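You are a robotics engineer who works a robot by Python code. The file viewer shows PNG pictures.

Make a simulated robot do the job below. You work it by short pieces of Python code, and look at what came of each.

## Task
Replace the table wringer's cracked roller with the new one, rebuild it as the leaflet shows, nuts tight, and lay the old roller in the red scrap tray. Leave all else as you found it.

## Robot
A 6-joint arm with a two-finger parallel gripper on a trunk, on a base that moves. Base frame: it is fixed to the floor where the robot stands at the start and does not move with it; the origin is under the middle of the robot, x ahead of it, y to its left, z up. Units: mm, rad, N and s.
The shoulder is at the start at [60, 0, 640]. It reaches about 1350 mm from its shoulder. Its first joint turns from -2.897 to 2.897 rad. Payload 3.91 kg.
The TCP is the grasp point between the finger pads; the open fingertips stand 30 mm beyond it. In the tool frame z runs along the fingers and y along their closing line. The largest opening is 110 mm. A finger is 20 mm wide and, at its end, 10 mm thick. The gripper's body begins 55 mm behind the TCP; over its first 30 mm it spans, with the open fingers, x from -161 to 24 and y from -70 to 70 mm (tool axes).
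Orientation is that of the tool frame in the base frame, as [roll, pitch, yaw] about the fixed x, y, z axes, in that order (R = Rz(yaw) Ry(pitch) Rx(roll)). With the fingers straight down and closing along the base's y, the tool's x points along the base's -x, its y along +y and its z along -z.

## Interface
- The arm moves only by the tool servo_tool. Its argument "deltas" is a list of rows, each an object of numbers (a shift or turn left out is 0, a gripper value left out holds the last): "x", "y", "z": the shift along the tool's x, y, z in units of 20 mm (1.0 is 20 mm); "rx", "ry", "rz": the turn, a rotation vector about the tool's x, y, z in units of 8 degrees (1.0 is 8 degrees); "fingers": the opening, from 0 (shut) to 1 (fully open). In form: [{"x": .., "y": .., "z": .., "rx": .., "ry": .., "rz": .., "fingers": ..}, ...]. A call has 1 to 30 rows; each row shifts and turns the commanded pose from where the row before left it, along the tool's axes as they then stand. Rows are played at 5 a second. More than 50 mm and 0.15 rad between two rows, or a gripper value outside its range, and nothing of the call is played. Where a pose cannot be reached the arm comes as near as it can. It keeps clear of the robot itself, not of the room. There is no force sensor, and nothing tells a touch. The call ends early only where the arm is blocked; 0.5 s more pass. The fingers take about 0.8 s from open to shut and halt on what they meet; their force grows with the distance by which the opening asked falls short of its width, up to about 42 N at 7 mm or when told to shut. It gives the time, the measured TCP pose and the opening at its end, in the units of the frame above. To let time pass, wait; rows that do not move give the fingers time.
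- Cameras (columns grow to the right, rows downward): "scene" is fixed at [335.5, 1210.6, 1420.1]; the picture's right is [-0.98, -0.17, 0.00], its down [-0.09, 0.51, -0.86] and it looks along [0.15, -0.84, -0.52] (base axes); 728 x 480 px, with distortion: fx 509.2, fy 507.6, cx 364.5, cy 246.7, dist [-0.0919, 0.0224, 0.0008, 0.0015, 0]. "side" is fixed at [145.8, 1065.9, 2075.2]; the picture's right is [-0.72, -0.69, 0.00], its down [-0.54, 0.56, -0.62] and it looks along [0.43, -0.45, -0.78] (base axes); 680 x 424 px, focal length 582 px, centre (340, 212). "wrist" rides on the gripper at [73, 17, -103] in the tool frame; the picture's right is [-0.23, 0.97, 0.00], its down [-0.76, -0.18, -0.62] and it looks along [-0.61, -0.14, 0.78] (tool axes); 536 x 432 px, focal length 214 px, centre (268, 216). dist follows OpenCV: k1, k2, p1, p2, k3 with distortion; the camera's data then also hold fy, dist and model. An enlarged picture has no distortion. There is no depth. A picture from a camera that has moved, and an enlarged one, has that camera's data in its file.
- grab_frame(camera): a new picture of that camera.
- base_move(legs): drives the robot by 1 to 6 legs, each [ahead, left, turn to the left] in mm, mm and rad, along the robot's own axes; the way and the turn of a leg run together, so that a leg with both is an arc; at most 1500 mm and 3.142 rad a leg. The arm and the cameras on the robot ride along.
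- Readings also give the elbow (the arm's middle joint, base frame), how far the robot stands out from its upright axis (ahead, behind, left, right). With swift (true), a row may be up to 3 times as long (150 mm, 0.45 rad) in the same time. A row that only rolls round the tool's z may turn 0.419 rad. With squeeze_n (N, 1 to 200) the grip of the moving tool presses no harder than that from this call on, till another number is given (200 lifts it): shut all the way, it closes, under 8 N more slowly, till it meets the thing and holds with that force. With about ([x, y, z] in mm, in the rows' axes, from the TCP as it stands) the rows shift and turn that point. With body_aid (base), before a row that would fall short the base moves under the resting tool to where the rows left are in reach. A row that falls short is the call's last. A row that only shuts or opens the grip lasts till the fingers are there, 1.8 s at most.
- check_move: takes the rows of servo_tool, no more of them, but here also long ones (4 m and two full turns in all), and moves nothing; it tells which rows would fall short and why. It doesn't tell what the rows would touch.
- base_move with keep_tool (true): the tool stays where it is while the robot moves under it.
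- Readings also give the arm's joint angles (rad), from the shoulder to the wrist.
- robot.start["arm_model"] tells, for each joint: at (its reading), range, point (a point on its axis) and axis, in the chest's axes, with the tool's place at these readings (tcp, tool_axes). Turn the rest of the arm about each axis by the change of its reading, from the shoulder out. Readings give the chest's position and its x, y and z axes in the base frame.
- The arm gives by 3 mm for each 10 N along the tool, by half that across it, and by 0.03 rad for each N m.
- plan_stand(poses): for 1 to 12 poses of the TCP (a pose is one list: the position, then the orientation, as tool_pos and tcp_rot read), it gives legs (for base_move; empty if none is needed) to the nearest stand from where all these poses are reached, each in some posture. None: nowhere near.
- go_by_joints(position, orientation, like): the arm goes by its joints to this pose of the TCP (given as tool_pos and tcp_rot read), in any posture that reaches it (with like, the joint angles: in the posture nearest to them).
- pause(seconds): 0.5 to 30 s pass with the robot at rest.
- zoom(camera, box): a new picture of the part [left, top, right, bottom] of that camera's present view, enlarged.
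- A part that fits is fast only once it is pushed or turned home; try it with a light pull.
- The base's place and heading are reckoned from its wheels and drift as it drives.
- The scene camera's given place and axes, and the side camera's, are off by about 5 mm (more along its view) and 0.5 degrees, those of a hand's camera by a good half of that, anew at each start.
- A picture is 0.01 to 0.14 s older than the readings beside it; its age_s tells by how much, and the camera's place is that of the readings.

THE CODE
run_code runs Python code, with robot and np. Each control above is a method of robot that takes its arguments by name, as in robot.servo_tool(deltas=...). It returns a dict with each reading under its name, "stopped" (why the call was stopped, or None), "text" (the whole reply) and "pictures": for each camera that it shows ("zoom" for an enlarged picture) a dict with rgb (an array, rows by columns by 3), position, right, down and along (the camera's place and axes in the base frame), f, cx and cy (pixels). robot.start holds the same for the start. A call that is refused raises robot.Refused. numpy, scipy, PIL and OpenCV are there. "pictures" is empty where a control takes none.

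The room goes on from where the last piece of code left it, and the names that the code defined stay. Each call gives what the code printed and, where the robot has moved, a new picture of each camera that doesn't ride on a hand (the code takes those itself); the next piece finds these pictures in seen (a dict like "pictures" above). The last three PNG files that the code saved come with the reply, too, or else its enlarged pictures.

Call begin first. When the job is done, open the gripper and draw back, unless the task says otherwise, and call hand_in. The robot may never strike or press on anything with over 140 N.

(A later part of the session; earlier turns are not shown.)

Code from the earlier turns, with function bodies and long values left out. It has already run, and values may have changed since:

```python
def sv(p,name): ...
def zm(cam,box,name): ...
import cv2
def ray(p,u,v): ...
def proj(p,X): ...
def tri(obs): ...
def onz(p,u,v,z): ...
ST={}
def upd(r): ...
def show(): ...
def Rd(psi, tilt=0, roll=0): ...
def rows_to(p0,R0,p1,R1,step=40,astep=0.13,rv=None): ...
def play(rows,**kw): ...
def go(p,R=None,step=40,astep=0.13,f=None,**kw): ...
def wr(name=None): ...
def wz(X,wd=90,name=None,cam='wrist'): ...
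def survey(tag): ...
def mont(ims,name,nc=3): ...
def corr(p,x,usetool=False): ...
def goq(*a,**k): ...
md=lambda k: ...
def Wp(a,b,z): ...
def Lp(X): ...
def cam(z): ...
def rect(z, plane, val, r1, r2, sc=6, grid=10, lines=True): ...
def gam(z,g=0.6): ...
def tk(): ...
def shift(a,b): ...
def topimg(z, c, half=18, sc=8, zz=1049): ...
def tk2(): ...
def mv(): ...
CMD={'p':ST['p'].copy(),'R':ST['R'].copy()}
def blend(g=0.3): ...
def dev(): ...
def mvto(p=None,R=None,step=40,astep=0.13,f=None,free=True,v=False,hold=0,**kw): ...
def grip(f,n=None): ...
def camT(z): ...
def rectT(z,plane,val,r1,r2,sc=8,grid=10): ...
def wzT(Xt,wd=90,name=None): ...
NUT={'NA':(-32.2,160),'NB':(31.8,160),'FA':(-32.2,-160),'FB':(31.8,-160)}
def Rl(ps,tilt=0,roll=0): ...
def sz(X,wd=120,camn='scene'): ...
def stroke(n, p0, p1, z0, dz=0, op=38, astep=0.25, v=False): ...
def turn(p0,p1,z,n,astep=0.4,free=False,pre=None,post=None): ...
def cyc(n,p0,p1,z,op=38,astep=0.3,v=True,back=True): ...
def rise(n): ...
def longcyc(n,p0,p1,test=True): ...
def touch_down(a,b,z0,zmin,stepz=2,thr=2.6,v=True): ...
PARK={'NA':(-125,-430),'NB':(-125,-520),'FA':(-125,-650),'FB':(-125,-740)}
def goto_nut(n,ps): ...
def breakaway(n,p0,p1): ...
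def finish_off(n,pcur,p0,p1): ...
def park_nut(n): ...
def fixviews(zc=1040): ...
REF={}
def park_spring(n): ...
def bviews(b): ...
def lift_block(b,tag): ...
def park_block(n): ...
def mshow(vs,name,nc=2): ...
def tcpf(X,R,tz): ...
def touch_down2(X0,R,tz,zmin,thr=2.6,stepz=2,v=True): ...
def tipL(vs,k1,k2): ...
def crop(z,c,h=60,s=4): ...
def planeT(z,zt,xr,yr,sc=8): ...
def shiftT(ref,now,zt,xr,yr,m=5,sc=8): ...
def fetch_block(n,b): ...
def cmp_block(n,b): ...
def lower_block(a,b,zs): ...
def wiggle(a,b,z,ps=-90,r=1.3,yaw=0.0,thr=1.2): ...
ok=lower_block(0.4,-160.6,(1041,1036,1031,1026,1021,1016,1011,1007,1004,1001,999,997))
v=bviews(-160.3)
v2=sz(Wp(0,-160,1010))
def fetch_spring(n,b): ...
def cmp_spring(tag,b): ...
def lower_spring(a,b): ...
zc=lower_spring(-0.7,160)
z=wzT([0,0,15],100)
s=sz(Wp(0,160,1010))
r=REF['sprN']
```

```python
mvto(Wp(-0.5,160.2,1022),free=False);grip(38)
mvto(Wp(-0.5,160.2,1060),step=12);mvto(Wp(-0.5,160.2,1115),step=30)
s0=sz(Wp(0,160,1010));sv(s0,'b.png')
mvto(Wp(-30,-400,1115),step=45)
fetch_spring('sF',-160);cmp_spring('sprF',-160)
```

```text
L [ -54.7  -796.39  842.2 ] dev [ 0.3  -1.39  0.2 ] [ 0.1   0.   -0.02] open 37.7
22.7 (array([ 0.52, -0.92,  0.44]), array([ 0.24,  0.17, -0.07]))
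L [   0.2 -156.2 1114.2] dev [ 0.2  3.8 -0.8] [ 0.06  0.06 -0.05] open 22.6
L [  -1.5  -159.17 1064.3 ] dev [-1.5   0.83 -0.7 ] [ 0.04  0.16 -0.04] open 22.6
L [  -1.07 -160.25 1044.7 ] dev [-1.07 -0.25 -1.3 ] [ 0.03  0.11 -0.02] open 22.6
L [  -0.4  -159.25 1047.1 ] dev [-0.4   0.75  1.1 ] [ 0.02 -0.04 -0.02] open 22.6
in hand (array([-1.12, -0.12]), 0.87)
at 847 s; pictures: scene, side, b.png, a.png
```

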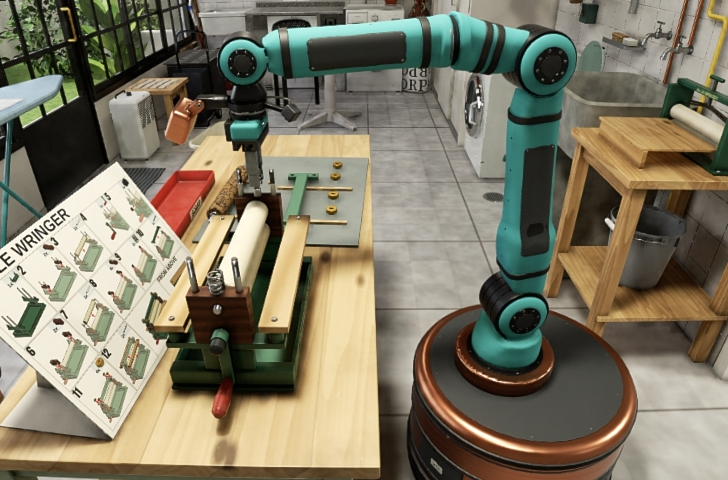

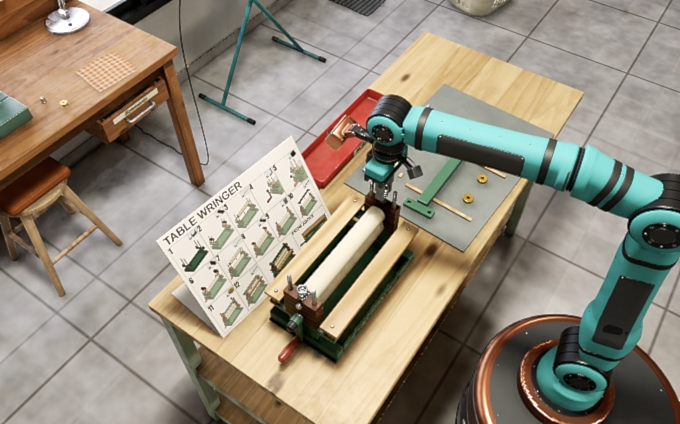

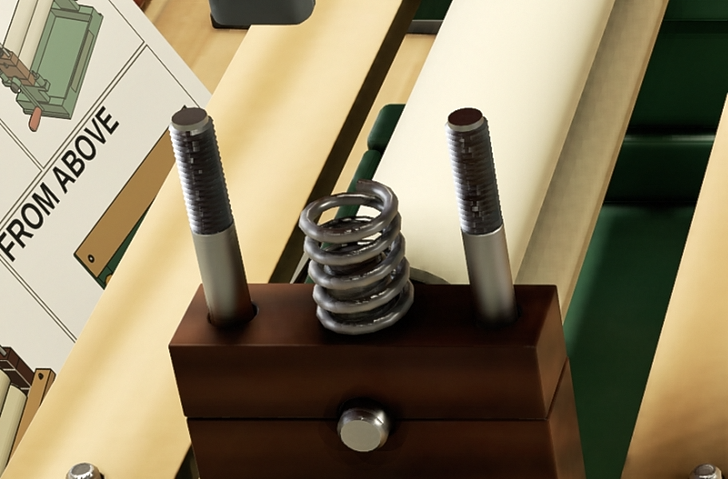

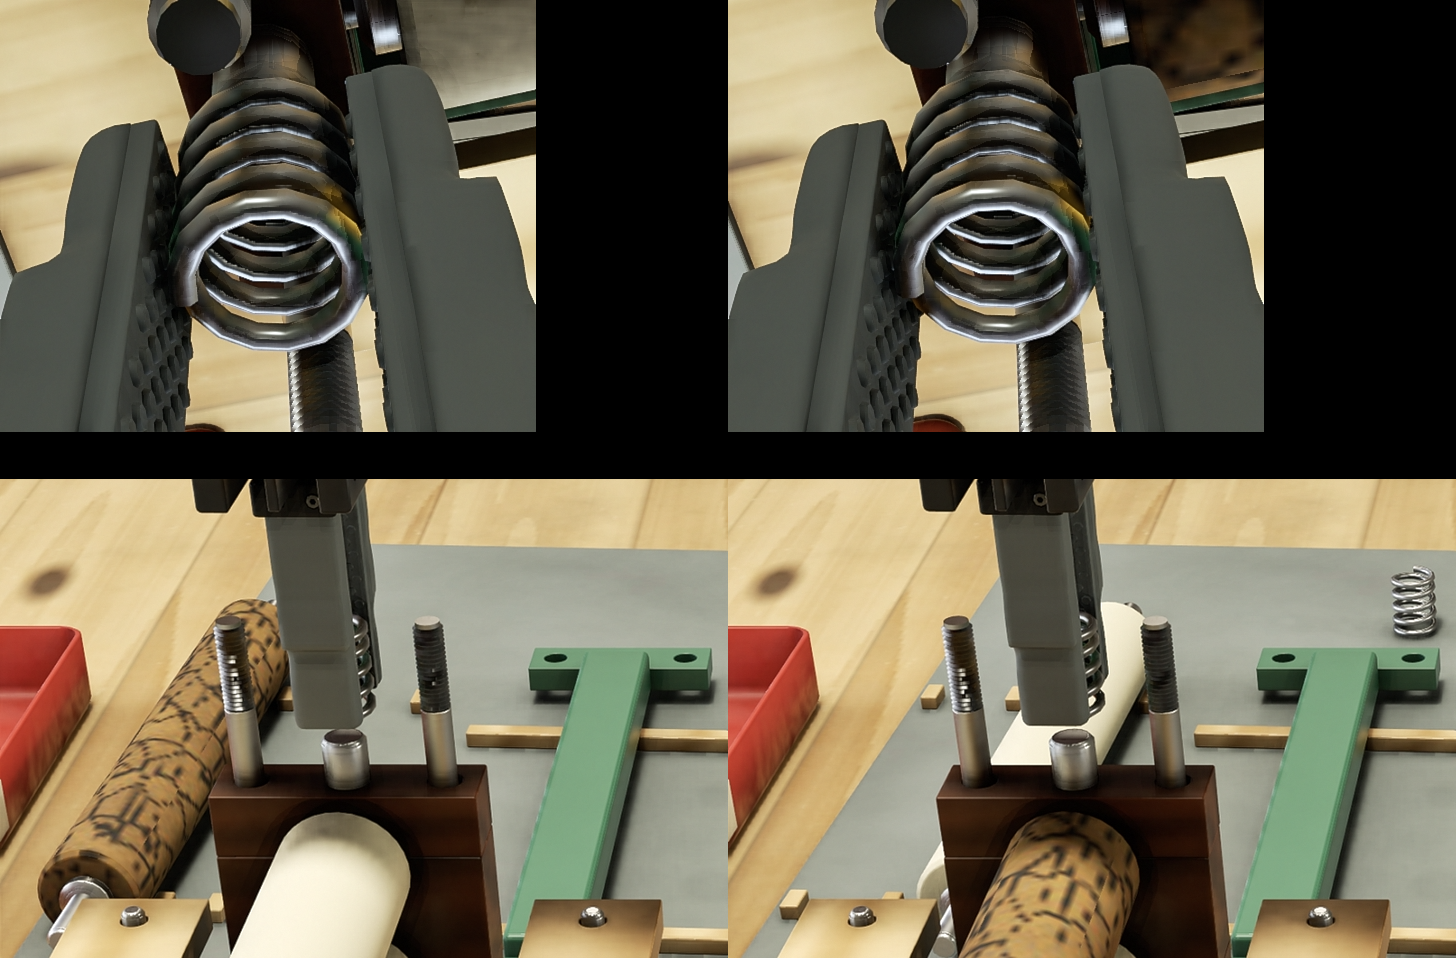

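```python
zc=lower_spring(-0.5,-160.8);print(zc)
assert zc<1025
mvto(Wp(-0.5,-160.7,zc-0.7),free=False);grip(38)
mvto(Wp(-0.5,-160.7,1060),step=12);mvto(Wp(-0.5,-160.7,1115),step=30)
s0=sz(Wp(0,-160,1010))
bv=[]
mvto(Wp(-30,-400,1110),Rl(-90),f=60,step=45)
mvto(Wp(-30,-400,1000),step=30)
mvto(Wp(-42,-385,930),step=30);mvto(Wp(-42,-385,930),v=True);bv.append(wz(Wp(-30,-318,828),200))
mvto(Wp(-42,-705,930),step=40);mvto(Wp(-42,-705,930),v=True);bv.append(wz(Wp(-30,-638,828),200))
mont([s0['rgb'],sz(Wp(-30,-478,830),200,'side')['rgb'],rect(bv[0],'z',827,(-85,25),(-345,-295),sc=6),rect(bv[1],'z',827,(-85,25),(-665,-615),sc=6)],'a.png',2)
```

```text
L [  -0.52 -161.25 1040.9 ] dev [-0.02 -0.45 -1.1 ] [ 0.01 -0.03 -0.01] open 22.6
L [  -0.37 -162.19 1038.8 ] dev [ 0.13 -1.39 -0.2 ] [ 0.01 -0.03 -0.01] open 22.6
L [  -2.38 -162.07 1035.9 ] dev [-1.88 -1.27 -0.1 ] [-0.04 -0.14  0.05] open 22.6
L [  -1.35 -162.64 1031.9 ] dev [-0.85 -1.84 -1.1 ] [ 0.07 -0.14  0.05] open 22.6
L [  -1.82 -160.54 1028.3 ] dev [-1.32  0.26 -0.7 ] [-0.04 -0.03  0.05] open 22.6
L [  -0.56 -160.24 1023.8 ] dev [-0.06  0.56 -1.2 ] [ 0.07 -0.2  -0.01] open 22.6
L [  -1.01 -161.78 1022.2 ] dev [-0.51 -0.98  0.2 ] [ 0.07 -0.2  -0.01] open 22.6
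L [  -0.91 -161.8  1022.2 ] dev [-0.41 -1.    2.2 ] [ 0.07 -0.14 -0.01] open 22.6
L [  -0.91 -161.8  1022.2 ] dev [-0.41 -1.    4.2 ] [ 0.07 -0.2  -0.01] open 22.6
1022.2
L [ -41.65 -384.45  931.1 ] dev [0.35 0.55 1.1 ] [-0.08 -0.07  0.12] open 59.7
L [ -41.26 -705.57  928.6 ] dev [ 0.74 -0.57 -1.4 ] [ 0.05 -0.03  0.06] open 59.7
at 865 s; pictures: scene, side, a.png
```

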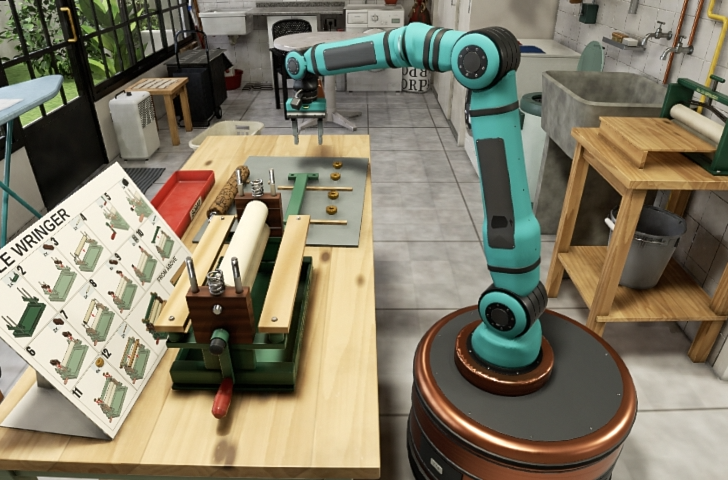

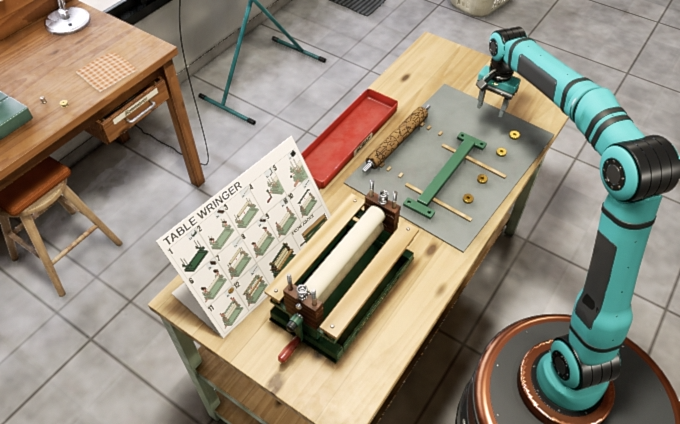

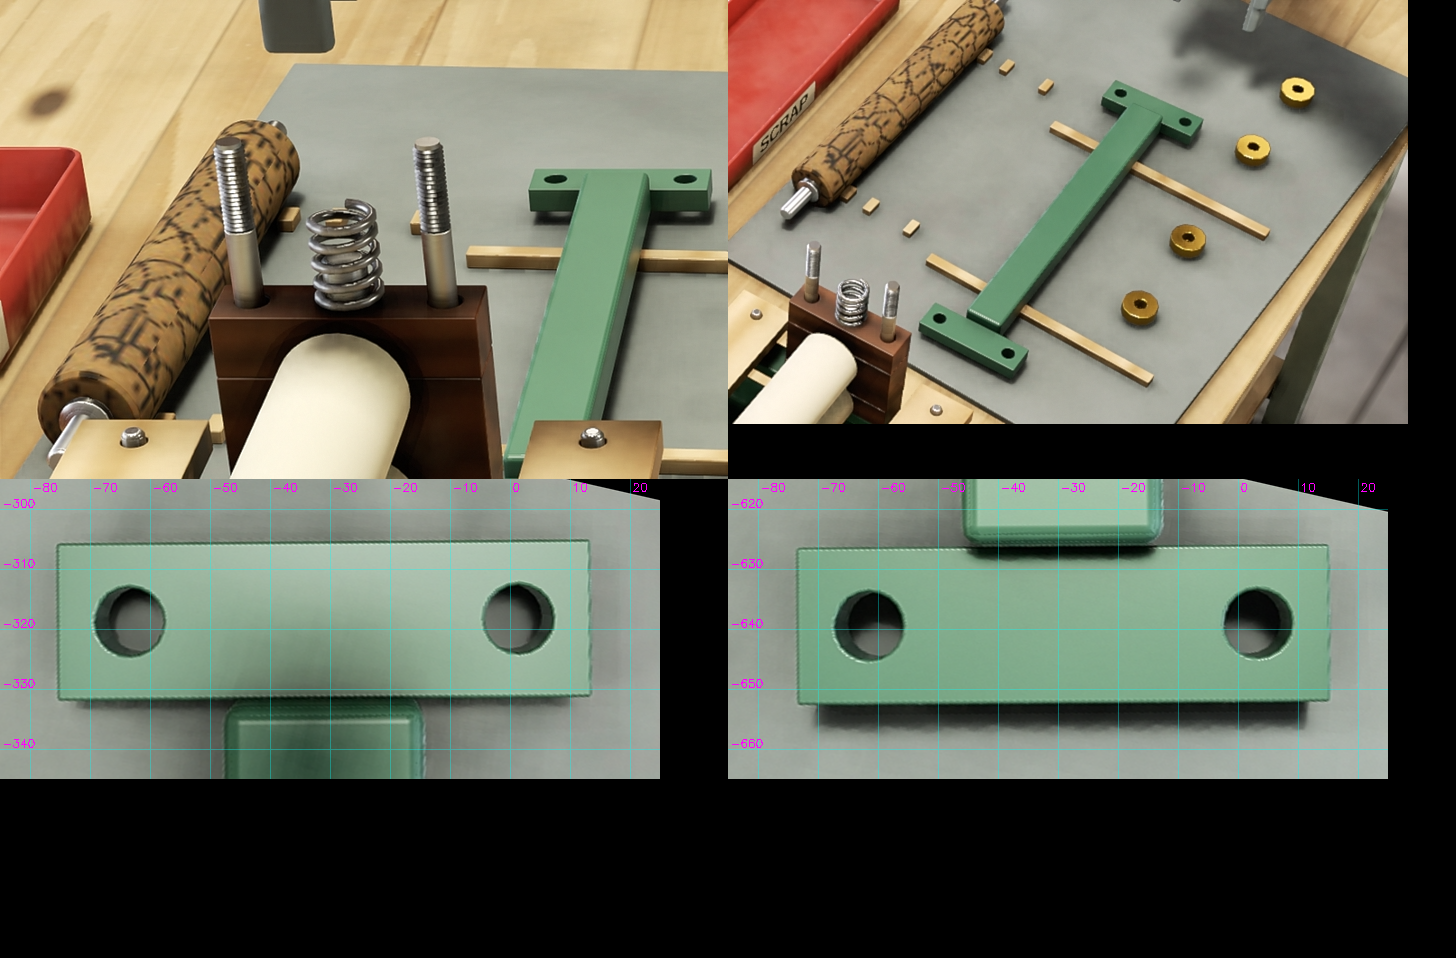

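```python
BP=(-30.1,-478.8)
mvto(Wp(*BP,920),Rl(-89.65),f=46,step=40)
mvto(Wp(*BP,870),step=20);mvto(Wp(*BP,844.5),step=10);mvto(Wp(*BP,844.5),v=True)
print(grip(0,200),dev())
mvto(Wp(*BP,860),step=5,free=False,v=True)
mvto(Wp(*BP,1130),step=25)
mvto(Wp(-0.2,0,1130),Rl(-90),step=25,v=True)
mvto(Wp(-0.2,0,1105),step=12,v=True)
mvto(Wp(-0.2,0,1090),step=6,v=True)
mvto(Wp(-0.2,0,1084),step=4,v=True)
v=fixviews();mshow(v,'a.png')
```

```text
L [ -29.48 -479.12  844.5 ] dev [ 0.62 -0.32  0.  ] [ 0.05  0.03 -0.06] open 45.7
31.7 (array([ 0.32, -0.31,  0.  ]), array([ 0.04,  0.02, -0.04]))
L [ -30.6  -479.15  860.6 ] dev [-0.5  -0.35  0.6 ] [ 0.04  0.02 -0.04] open 31.7
L [   0.23    1.13 1129.  ] dev [ 0.43  1.13 -1.  ] [0.11 0.21 0.18] open 31.7
L [  -0.43   -1.1  1104.5 ] dev [-0.23 -1.1  -0.5 ] [0.08 0.14 0.12] open 31.7
L [  -1.14    0.14 1088.7 ] dev [-0.94  0.14 -1.3 ] [0.06 0.1  0.09] open 31.7
L [  -1.18   -0.06 1084.1 ] dev [-0.98 -0.06  0.1 ] [0.04 0.07 0.06] open 31.7
at 883 s; pictures: scene, side, a.png
```

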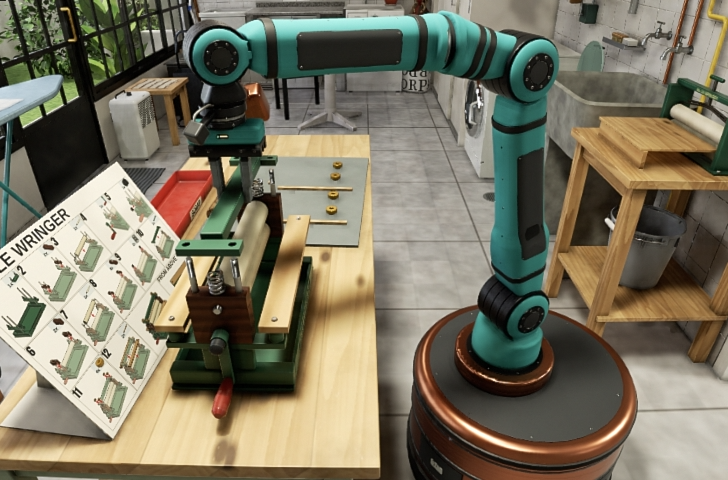

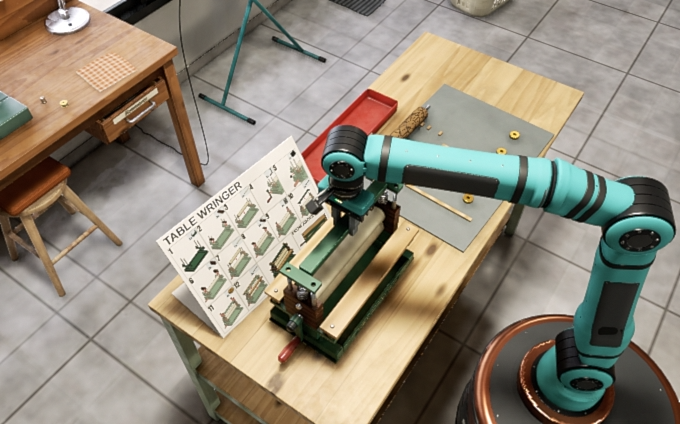

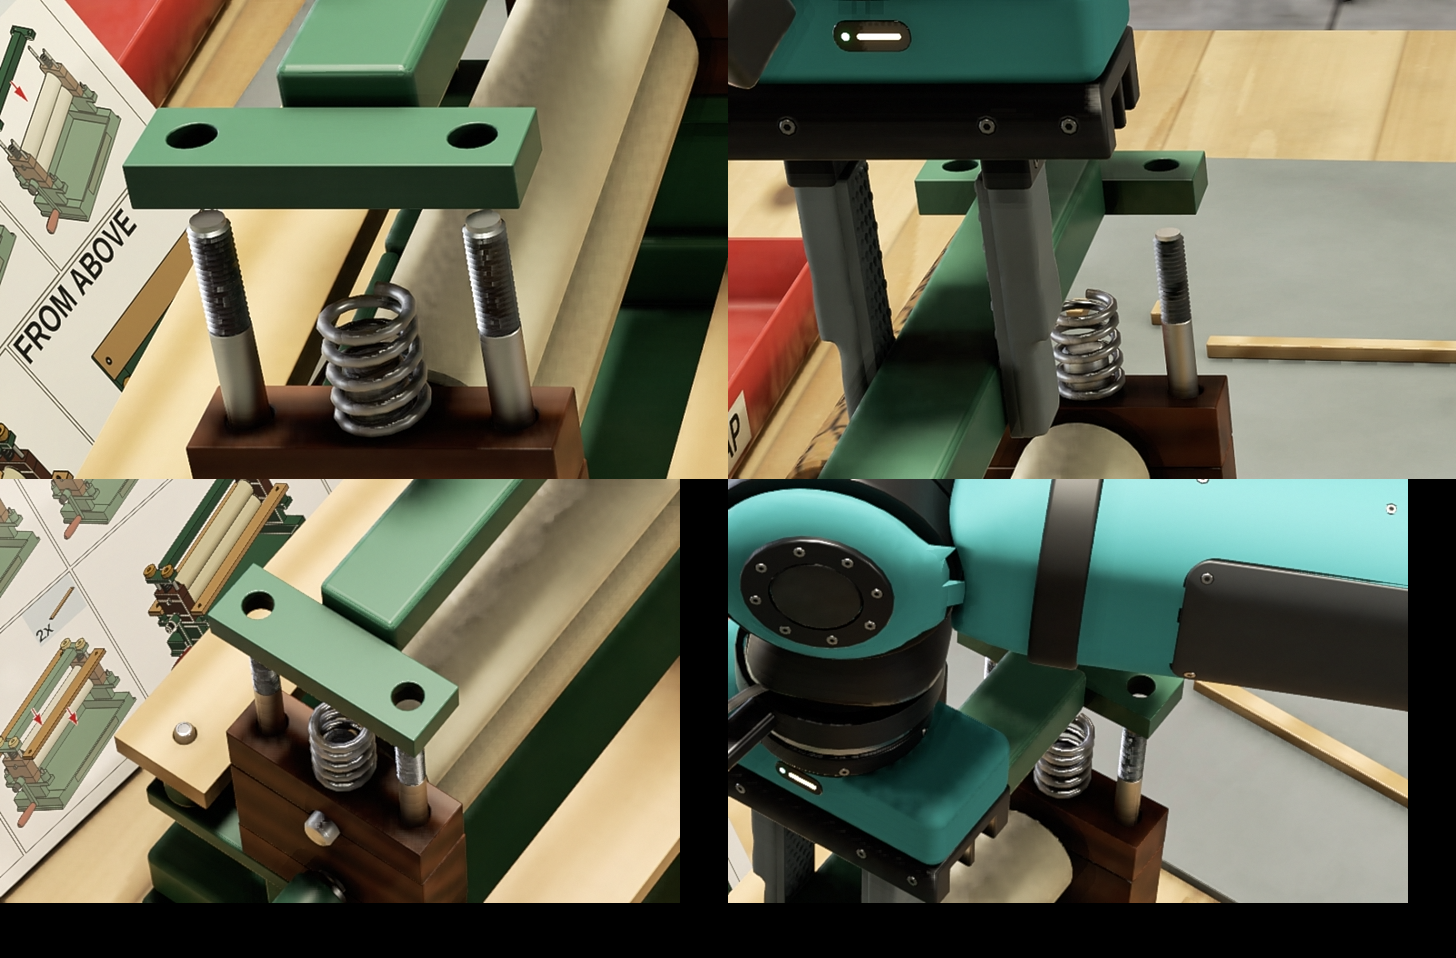

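```python
def t2(va,vb,k1,k2):
    X,e=tri([(va,*k1),(vb,*k2)]);return Lp(X),e
r=REF['bar31']
def mt(ref,now,c,h=(22,18),m=30):
    T=cv2.cvtColor(ref['rgb'],cv2.COLOR_RGB2GRAY)[c[1]-h[1]:c[1]+h[1],c[0]-h[0]:c[0]+h[0]]
    I=cv2.cvtColor(now['rgb'],cv2.COLOR_RGB2GRAY)[c[1]-h[1]-m:c[1]+h[1]+m,c[0]-h[0]-m:c[0]+h[0]+m]
    T=cv2.resize(T,None,fx=4,fy=4,interpolation=cv2.INTER_CUBIC);I=cv2.resize(I,None,fx=4,fy=4,interpolation=cv2.INTER_CUBIC)
    M=cv2.matchTemplate(I,T,cv2.TM_CCOEFF_NORMED);i,j=np.unravel_index(M.argmax(),M.shape)
    return np.array([c[0]+j/4-m,c[1]+i/4-m]),round(float(M.max()),2)
HP={'NB':(0,2,(195,153),(258,131)),'NA':(0,2,(474,153),(408,224)),'FA':(1,3,(435,180),(412,215))}
def barpos(v,m=30):
    out={}
    for n,(i,j,k1,k2) in HP.items():
        a,ca=mt(r[i],v[i],k1,(30,20),m);b,cb=mt(r[j],v[j],k2,(24,22),m)
        out[n]=t2(v[i],v[j],a,b)[0];print(n,out[n],ca,cb)
    return out
print('ref31');barpos(r);print('ref24');barpos(REF['bar24'],40);print('ref16');barpos(REF['bar16'],70);print('now');barpos(v)
print('tips',t2(v[0],REF['bar16'][2],(205,219),(262,158)),t2(v[0],REF['bar16'][2],(483,219),(409,249)),t2(v[1],REF['bar16'][3],(440,234),(410,241)))
```

```text
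ref31
NB [  35.23  161.79 1063.02] 1.0 1.0
NA [ -29.37  162.5  1063.79] 1.0 1.0
FA [ -27.56 -157.64 1063.06] 1.0 1.0
ref24
NB [  35.53  162.49 1056.7 ] 1.0 0.99
NA [ -28.87  162.99 1057.45] 1.0 0.81
FA [ -27.23 -156.64 1057.01] 1.0 0.99
ref16
NB [  37.33  158.83 1046.7 ] 0.87 0.54
NA [  -7.44  149.04 1046.51] 0.8 0.52
FA [ -27.91 -157.1  1048.51] 1.0 0.82
now
NB [  34.74  162.33 1068.15] 1.0 1.0
NA [ -29.79  162.93 1068.98] 1.0 0.97
FA [ -27.65 -157.05 1068.25] 0.99 0.99
tips (array([  36.01,  161.2 , 1044.62]), [2.47, 2.47]) (array([ -28.6 ,  161.71, 1045.44]), [2.05, 2.05]) (array([ -26.42, -161.28, 1043.18]), [4.05, 4.05])
at 883 s; pictures: none, as the robot has not moved
```

```python
def lower_bar(a,b,zs,ps=-90):
    for z in zs:
        d=mvto(Wp(a,b,z),Rl(ps),step=4,free=False,v=True)
        if d[0][2]>3.0 or abs(d[1][0])>0.7: return False
    return True
mvto(Wp(0.6,-0.6,1083),free=False,v=True)
ok=lower_bar(0.6,-0.6,(1080,1078,1076,1074,1072));print(ok)
v=fixviews();barpos(v,40);mshow(v,'a.png')
```

```text
L [   1.28   -1.17 1082.7 ] dev [ 0.68 -0.57 -0.3 ] [0.03 0.05 0.04] open 31.7
L [  -0.04    0.06 1080.4 ] dev [-0.64  0.66  0.4 ] [-0.11 -0.21  0.12] open 31.7
L [   1.42   -0.28 1076.8 ] dev [ 0.82  0.32 -1.2 ] [-0.11 -0.21  0.12] open 31.7
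L [   1.34   -0.78 1075.9 ] dev [ 0.74 -0.18 -0.1 ] [-0.11 -0.21  0.12] open 31.7
L [   1.85   -0.76 1074.4 ] dev [ 1.25 -0.16  0.4 ] [ 0.   -0.21  0.12] open 31.7
L [  -0.03    0.16 1072.7 ] dev [-0.63  0.76  0.7 ] [-0.46 -0.09  0.24] open 31.7
True
NB [  36.34  162.15 1053.91] 0.99 0.99
NA [ -28.07  162.3  1054.39] 0.99 0.74
FA [ -25.44 -157.25 1057.35] 0.99 0.83
at 886 s; pictures: scene, side, a.png
```

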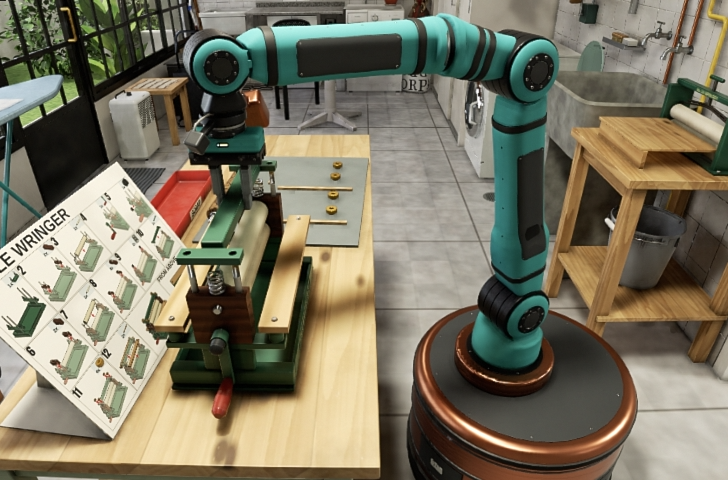

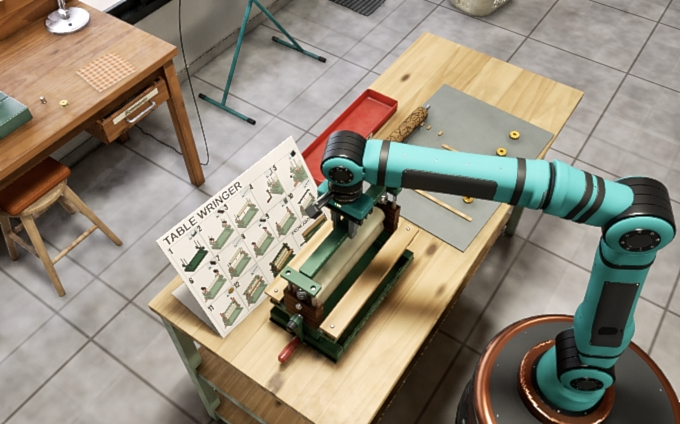

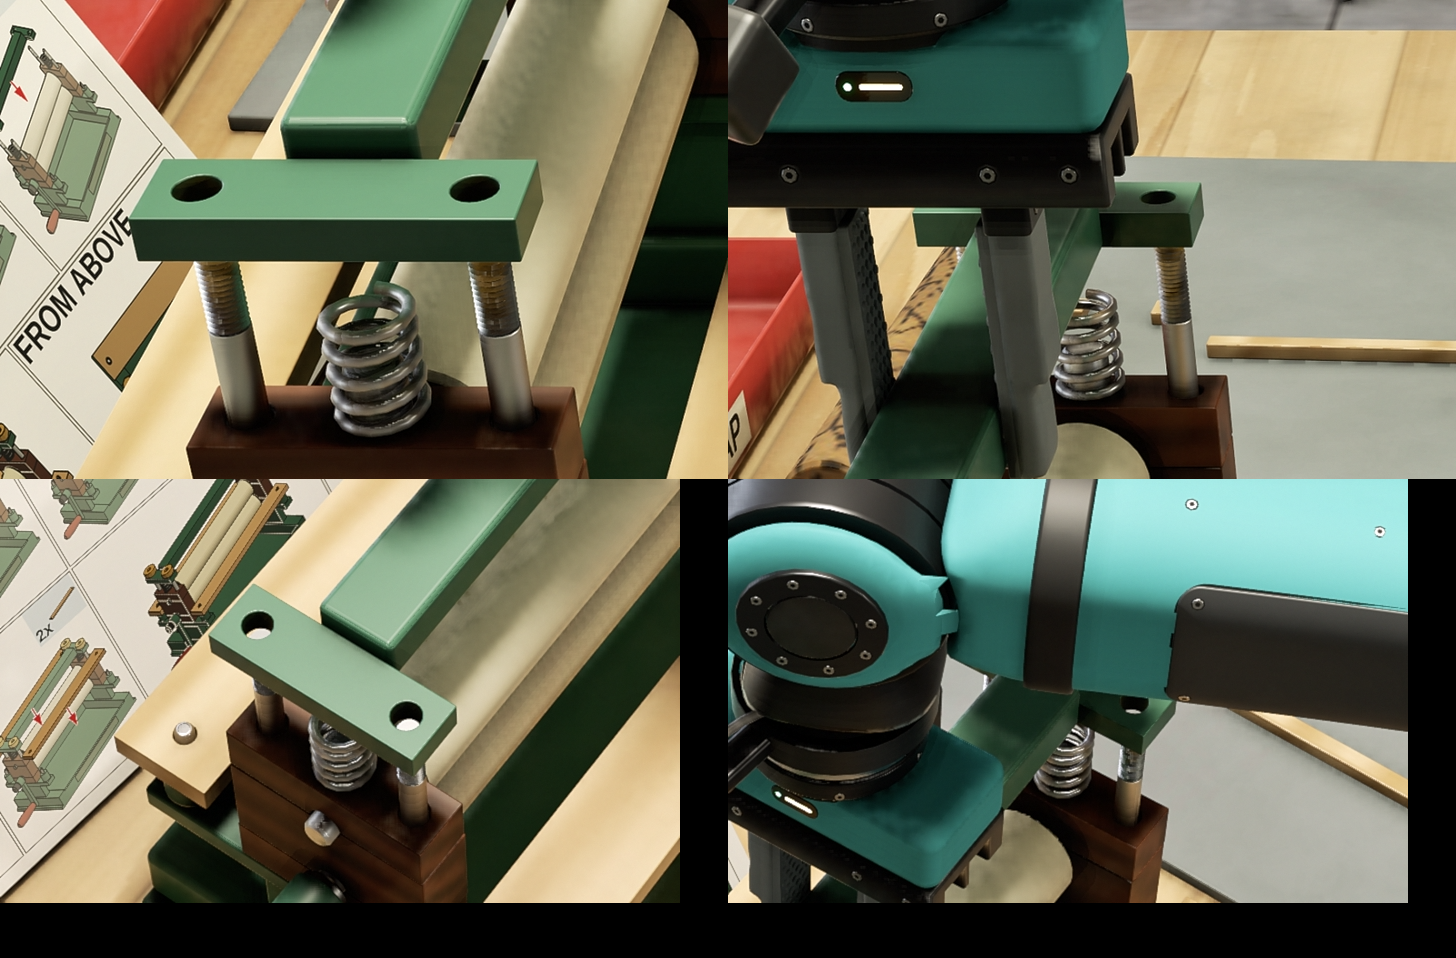

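```python
mvto(Wp(0.6,-0.6,1075),free=False,v=True)
mvto(Wp(-0.4,-0.6,1075),Rl(-90.35),free=False,v=True)
v=fixviews();barpos(v,40)
ok=lower_bar(-0.4,-0.6,(1073,1071,1069),-90.35);print(ok)
v=fixviews();barpos(v,60);mshow(v,'a.png')
```

```text
L [   1.93   -0.26 1075.7 ] dev [1.33 0.34 0.7 ] [-0.17 -0.09 -0.22] open 31.7
L [   0.12   -0.17 1075.4 ] dev [0.52 0.43 0.4 ] [-0.29 -0.09  0.13] open 31.7
NB [  36.2   161.99 1058.15] 1.0 1.0
NA [ -28.2   162.7  1058.69] 1.0 0.9
FA [ -27.63 -157.01 1060.17] 1.0 0.93
L [   0.7     0.24 1071.9 ] dev [ 1.1   0.84 -1.1 ] [-0.17 -0.15  0.3 ] open 31.7
L [   0.24   -0.7  1071.5 ] dev [ 0.64 -0.1   0.5 ] [-0.34  0.04  0.01] open 31.7
L [   0.11   -1.49 1069.1 ] dev [ 0.51 -0.89  0.1 ] [-0.17  0.09  0.07] open 31.7
True
NB [  36.38  161.2  1052.36] 0.99 0.99
NA [ -27.87  161.68 1052.85] 1.0 0.69
FA [ -27.96 -157.7  1054.08] 0.99 0.82
at 889 s; pictures: scene, side, a.png
```

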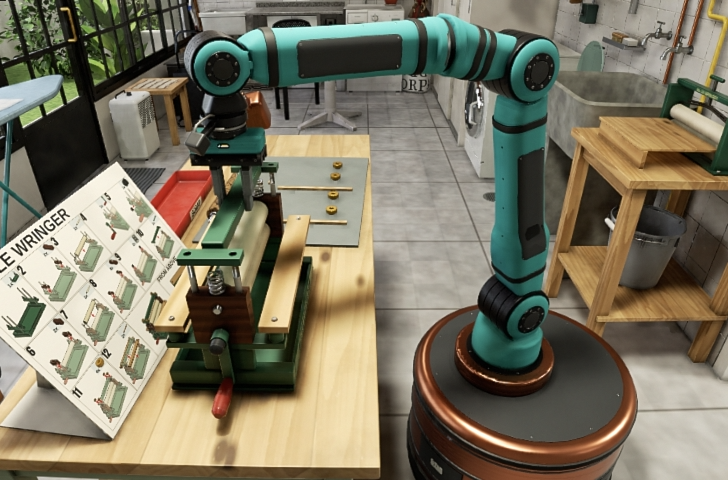

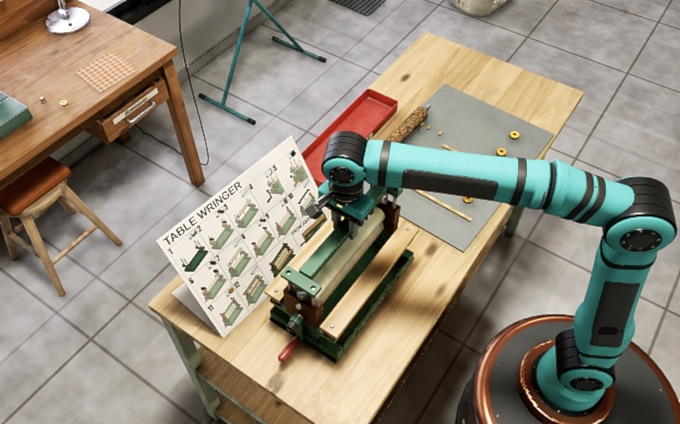

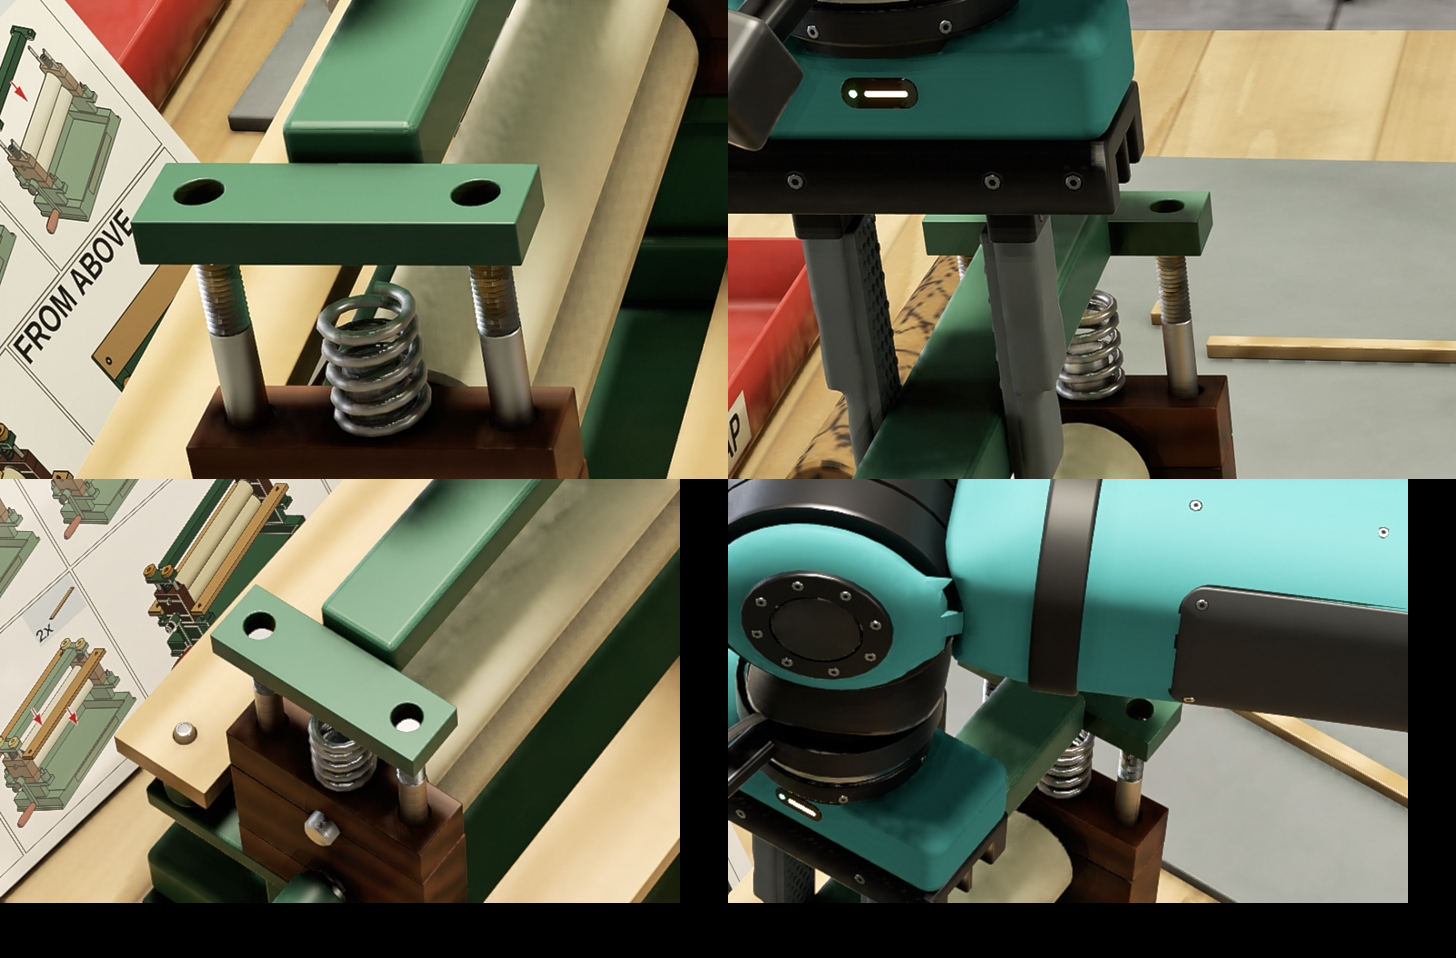

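```python
ok=lower_bar(-0.6,-0.3,(1066,1063,1060,1057,1054,1052,1050,1048,1046),-90.25);print(ok)
v=fixviews();mshow([v[0],REF['bar0'][0],v[1],REF['bar0'][1]],'a.png')
```

```text
L [  -0.05   -0.65 1064.5 ] dev [ 0.55 -0.35 -1.5 ] [-0.17  0.09 -0.03] open 31.7
L [   0.45   -0.63 1063.1 ] dev [ 1.05 -0.33  0.1 ] [-0.17  0.09  0.08] open 31.7
L [   1.29   -1.07 1060.  ] dev [ 1.89 -0.77  0.  ] [-0.17  0.09 -0.03] open 31.7
L [   1.03   -1.43 1055.5 ] dev [ 1.63 -1.13 -1.5 ] [-0.17  0.09 -0.03] open 31.7
L [   1.03   -0.83 1053.7 ] dev [ 1.63 -0.53 -0.3 ] [-0.17  0.09 -0.03] open 31.7
L [   2.28   -0.62 1051.1 ] dev [ 2.88 -0.32 -0.9 ] [-0.17  0.09 -0.03] open 31.7
L [   0.98   -0.51 1049.  ] dev [ 1.58 -0.21 -1.  ] [-0.17  0.09  0.08] open 31.7
L [   0.98   -1.12 1049.8 ] dev [ 1.58 -0.82  1.8 ] [-0.06 -0.15 -0.26] open 31.7
L [   0.88   -1.11 1049.8 ] dev [ 1.48 -0.81  3.8 ] [-0.06 -0.03 -0.37] open 31.7
False
at 894 s; pictures: scene, side, a.png
```

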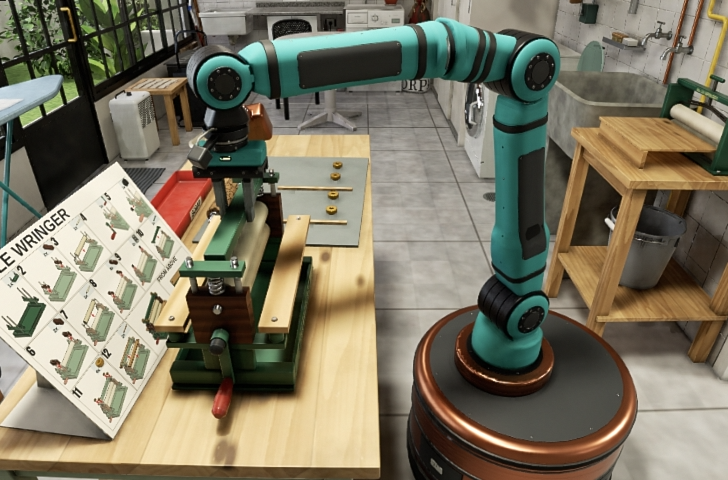

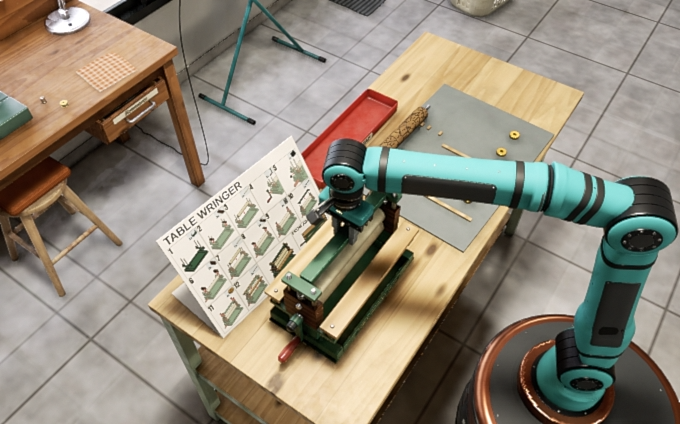

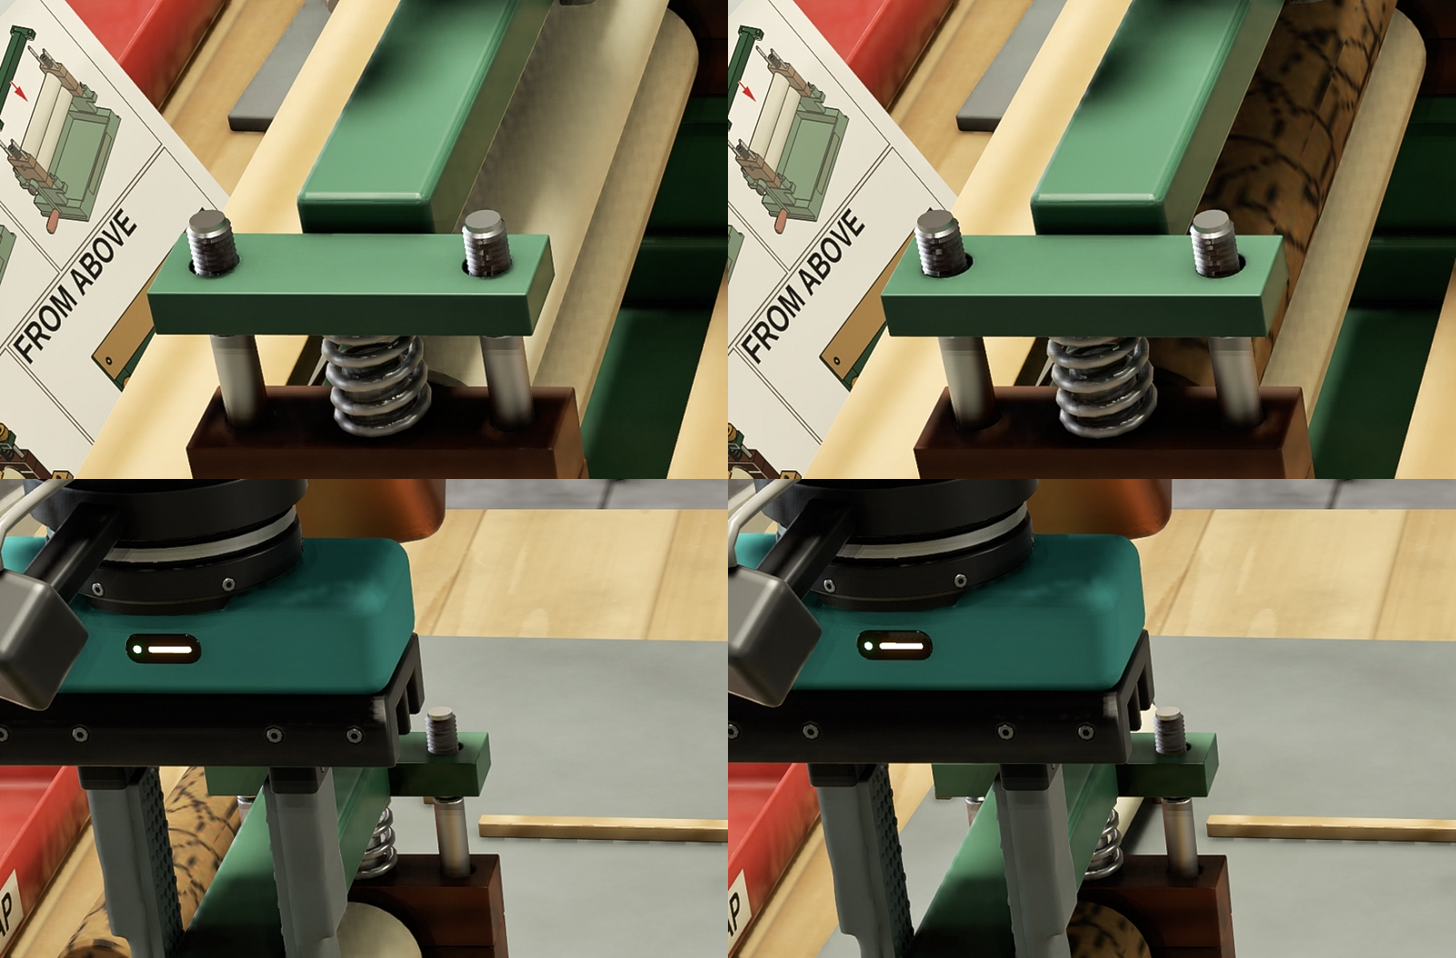

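```python
mvto(Wp(-0.3,-0.3,1049.5),free=False);grip(48)
mvto(Wp(-0.3,-0.3,1115),step=20)
NP={'NA':(-124.2,-430.8,8),'NB':(-125.2,-519.8,-7),'FA':(-123.9,-649.3,7),'FB':(-125.4,-739.4,-8)}
def fetch_nut(n):
    a,b,ps=NP[n]
    mvto(Wp(-100,-330,1115),Rl(ps),f=40,step=45)
    mvto(Wp(a,b,1000),step=45)
    mvto(Wp(a,b,875),step=40)
    mvto(Wp(a,b,855),step=10);mvto(Wp(a,b,845),step=5);mvto(Wp(a,b,845),v=True)
    z0=wzT([0,0,19],100)
    print(grip(0,200),dev())
    mvto(Wp(a,b,865),step=8,free=False)
    mvto(Wp(a,b,1120),step=45)
    z1=wzT([0,0,19],100)
    return z0,z1
def over_stud(n,ps):
    mvto(Wp(*NUT[n],1120),Rl(90),step=45)
    turn(90,ps,1120,n,0.35,free=True)
    mvto(Wp(*NUT[n],1112),step=8,v=True);mvto(Wp(*NUT[n],1112),v=True)
    return wzT([0,0,35],110)
z0,z1=fetch_nut('NA')
z2=over_stud('NA',190)
mont([rectT(gam(z0),'z',19,(-25,25),(-25,25)),rectT(gam(z1),'z',19,(-25,25),(-25,25)),rectT(gam(z2),'z',CMD['p'][2]-1048,(-25,25),(-25,25))],'a.png',3)
```

```text
L [-124.42 -430.57  844.9 ] dev [-0.22  0.23 -0.1 ] [ 0.02 -0.03 -0.03] open 39.7
27.1 (array([ 0.14, -0.49, -0.27]), array([-0.06,  0.09,  0.03]))
L [ -32.27  160.81 1111.4 ] dev [-0.07  0.81 -0.6 ] [ 0.04  0.21 -0.27] open 27.1
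L [ -32.26  160.91 1111.6 ] dev [-0.06  0.91 -0.4 ] [ 0.03  0.14 -0.19] open 27.1
at 916 s; pictures: scene, side, a.png
```

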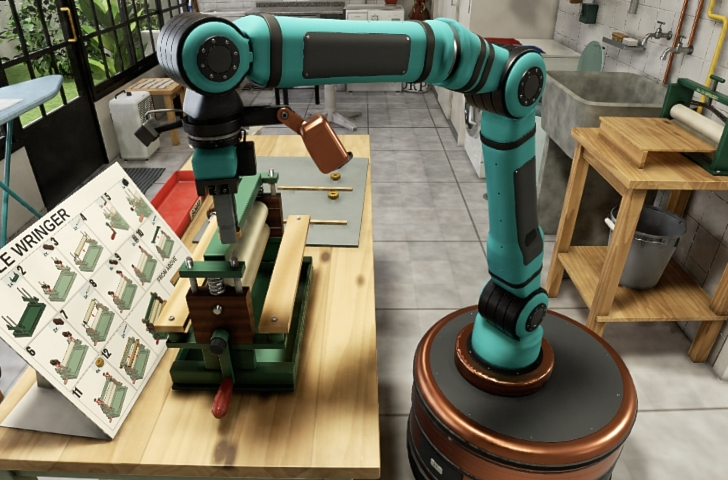

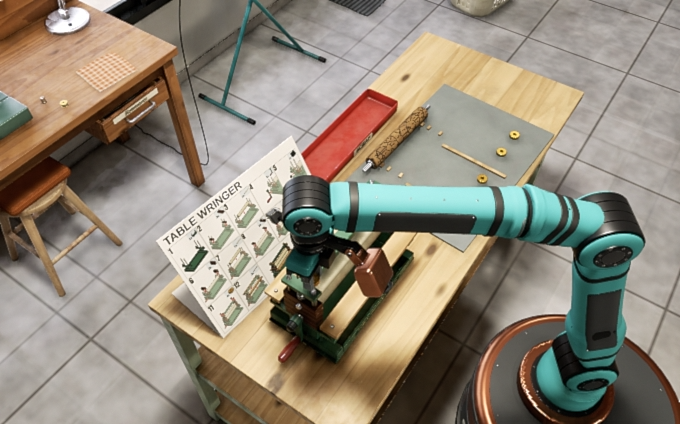

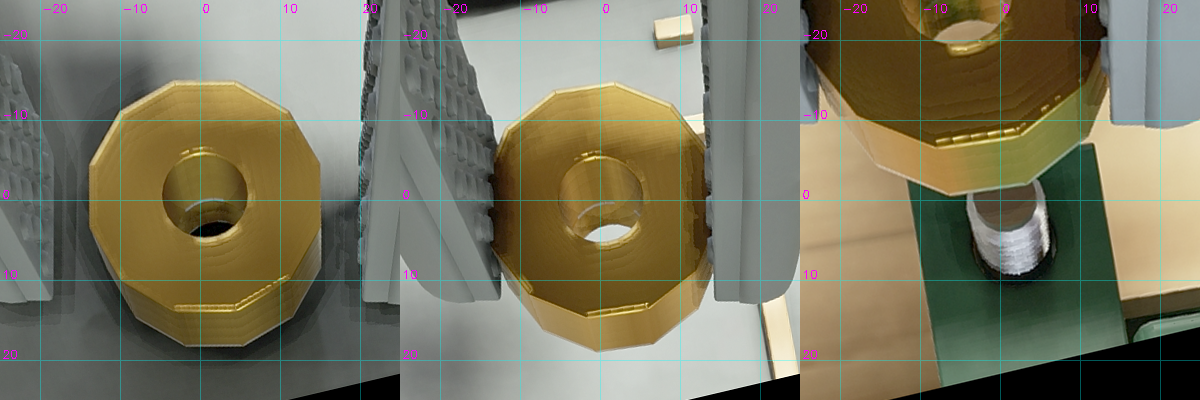

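```python
def lower_nut(n,da=0,db=0):
    a,b=NUT[n];a+=da;b+=db
    mvto(Wp(a,b,1095),step=10);mvto(Wp(a,b,1087),step=5,v=True)
    for z in (1084,1082,1080,1078,1076,1074,1072,1070):
        d=mvto(Wp(a,b,z),free=False,v=True)
        if d[0][2]>2.4: break
    return ST['p'][2]
zc=lower_nut('NA');print(zc)
mont([sz(Wp(0,160,1040))['rgb'],rectT(gam(wzT([0,0,19],100)),'z',19,(-25,25),(-25,25))],'a.png',2)
```

```text
L [ -29.51  159.75 1086.5 ] dev [ 2.69 -0.25 -0.5 ] [ 0.01  0.07 -0.09] open 27.1
L [ -32.9   161.32 1082.8 ] dev [-0.7   1.32 -1.2 ] [ 0.01  0.05 -0.07] open 27.1
L [ -33.48  161.51 1081.6 ] dev [-1.28  1.51 -0.4 ] [ 0.01  0.05 -0.07] open 27.1
L [ -32.27  160.81 1079.7 ] dev [-0.07  0.81 -0.3 ] [ 0.01  0.05 -0.07] open 27.1
L [ -31.78  160.12 1077.6 ] dev [ 0.42  0.12 -0.4 ] [ 0.01  0.05 -0.07] open 27.1
L [ -31.6   161.21 1076.8 ] dev [0.6  1.21 0.8 ] [-0.12  0.14 -0.07] open 27.1
L [ -32.59  160.76 1074.6 ] dev [-0.39  0.76  0.6 ] [-0.12  0.14 -0.07] open 27.1
L [ -32.59  160.76 1074.6 ] dev [-0.39  0.76  2.6 ] [-0.1   0.03 -0.07] open 27.1
1074.6
at 921 s; pictures: scene, side, a.png
```

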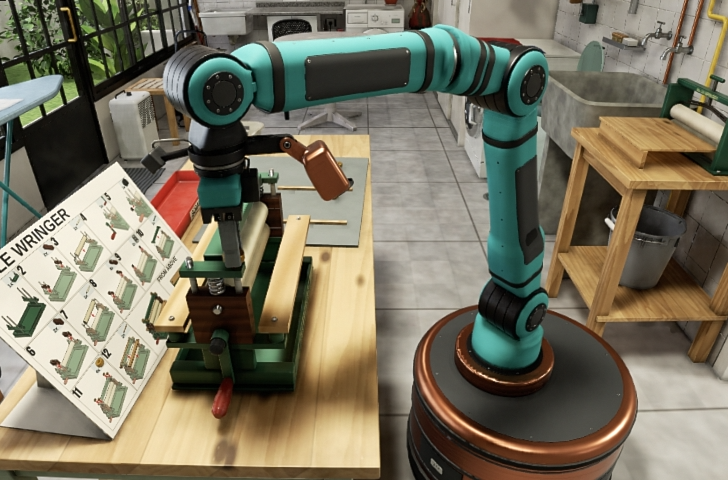

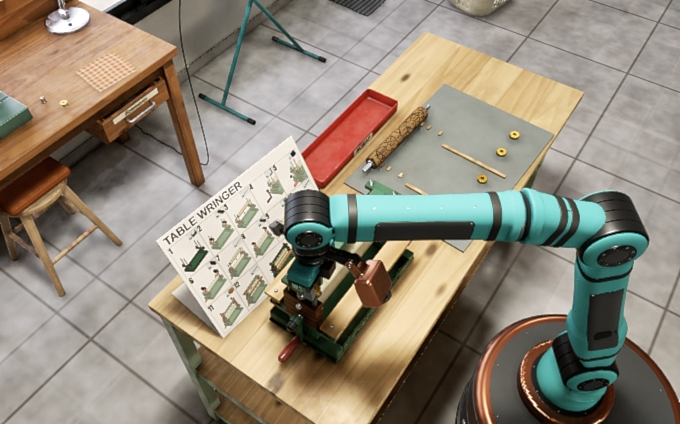

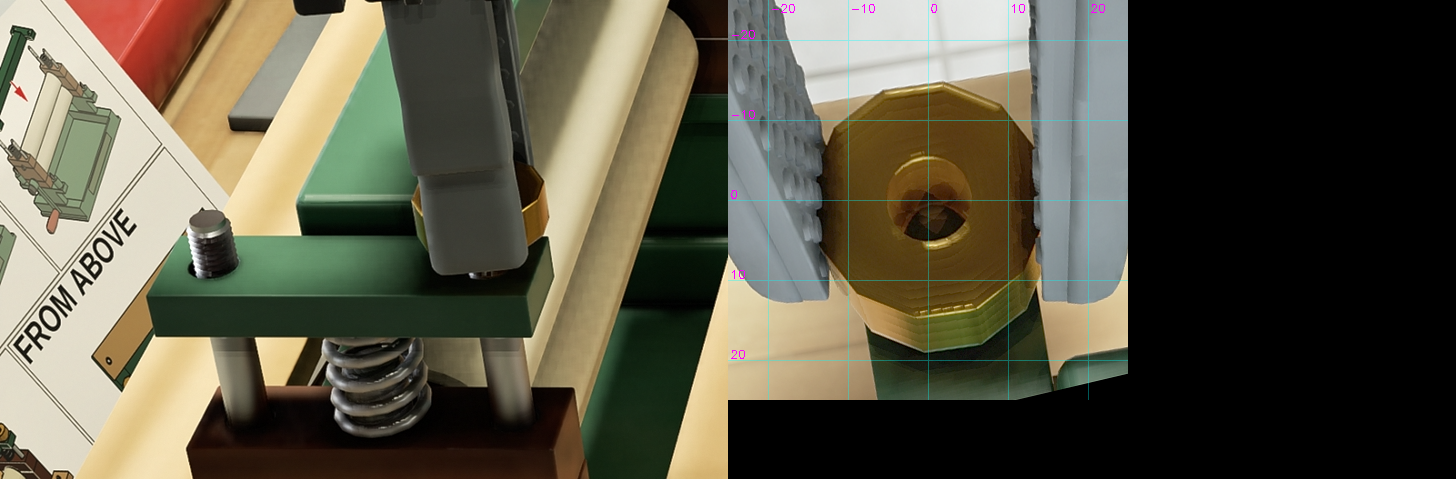

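```python
done={k:0 for k in NUT}
def start_nut(n,p0,p1,zc):
    d=turn(p0,p1,zc-2.3,n,0.25);done[n]+=p0-p1;z1=ST['p'][2]
    print('after turn',Lp(ST['p']),d,ST['o'])
    d=mvto(Wp(*NUT[n],z1+4.5),free=False);print('pull',d[0],'up',ST['p'][2]-z1)
    caught=d[0][2]<-2.6
    mvto(Wp(*NUT[n],z1-(0 if caught else 1)),free=False)
    return caught
print(start_nut('NA',190,-128,zc))
mont([sz(Wp(0,160,1040))['rgb'],rectT(gam(wzT([0,0,19],100)),'z',19,(-25,25),(-25,25))],'a.png',2)
```

```text
after turn [ -31.27  159.53 1073.6 ] (array([ 0.93, -0.47,  1.3 ]), array([-0.29, -0.18,  0.25])) 27.1
pull [ 0.93 -0.47 -4.5 ] up 0.0
True
at 927 s; pictures: scene, side, a.png
```

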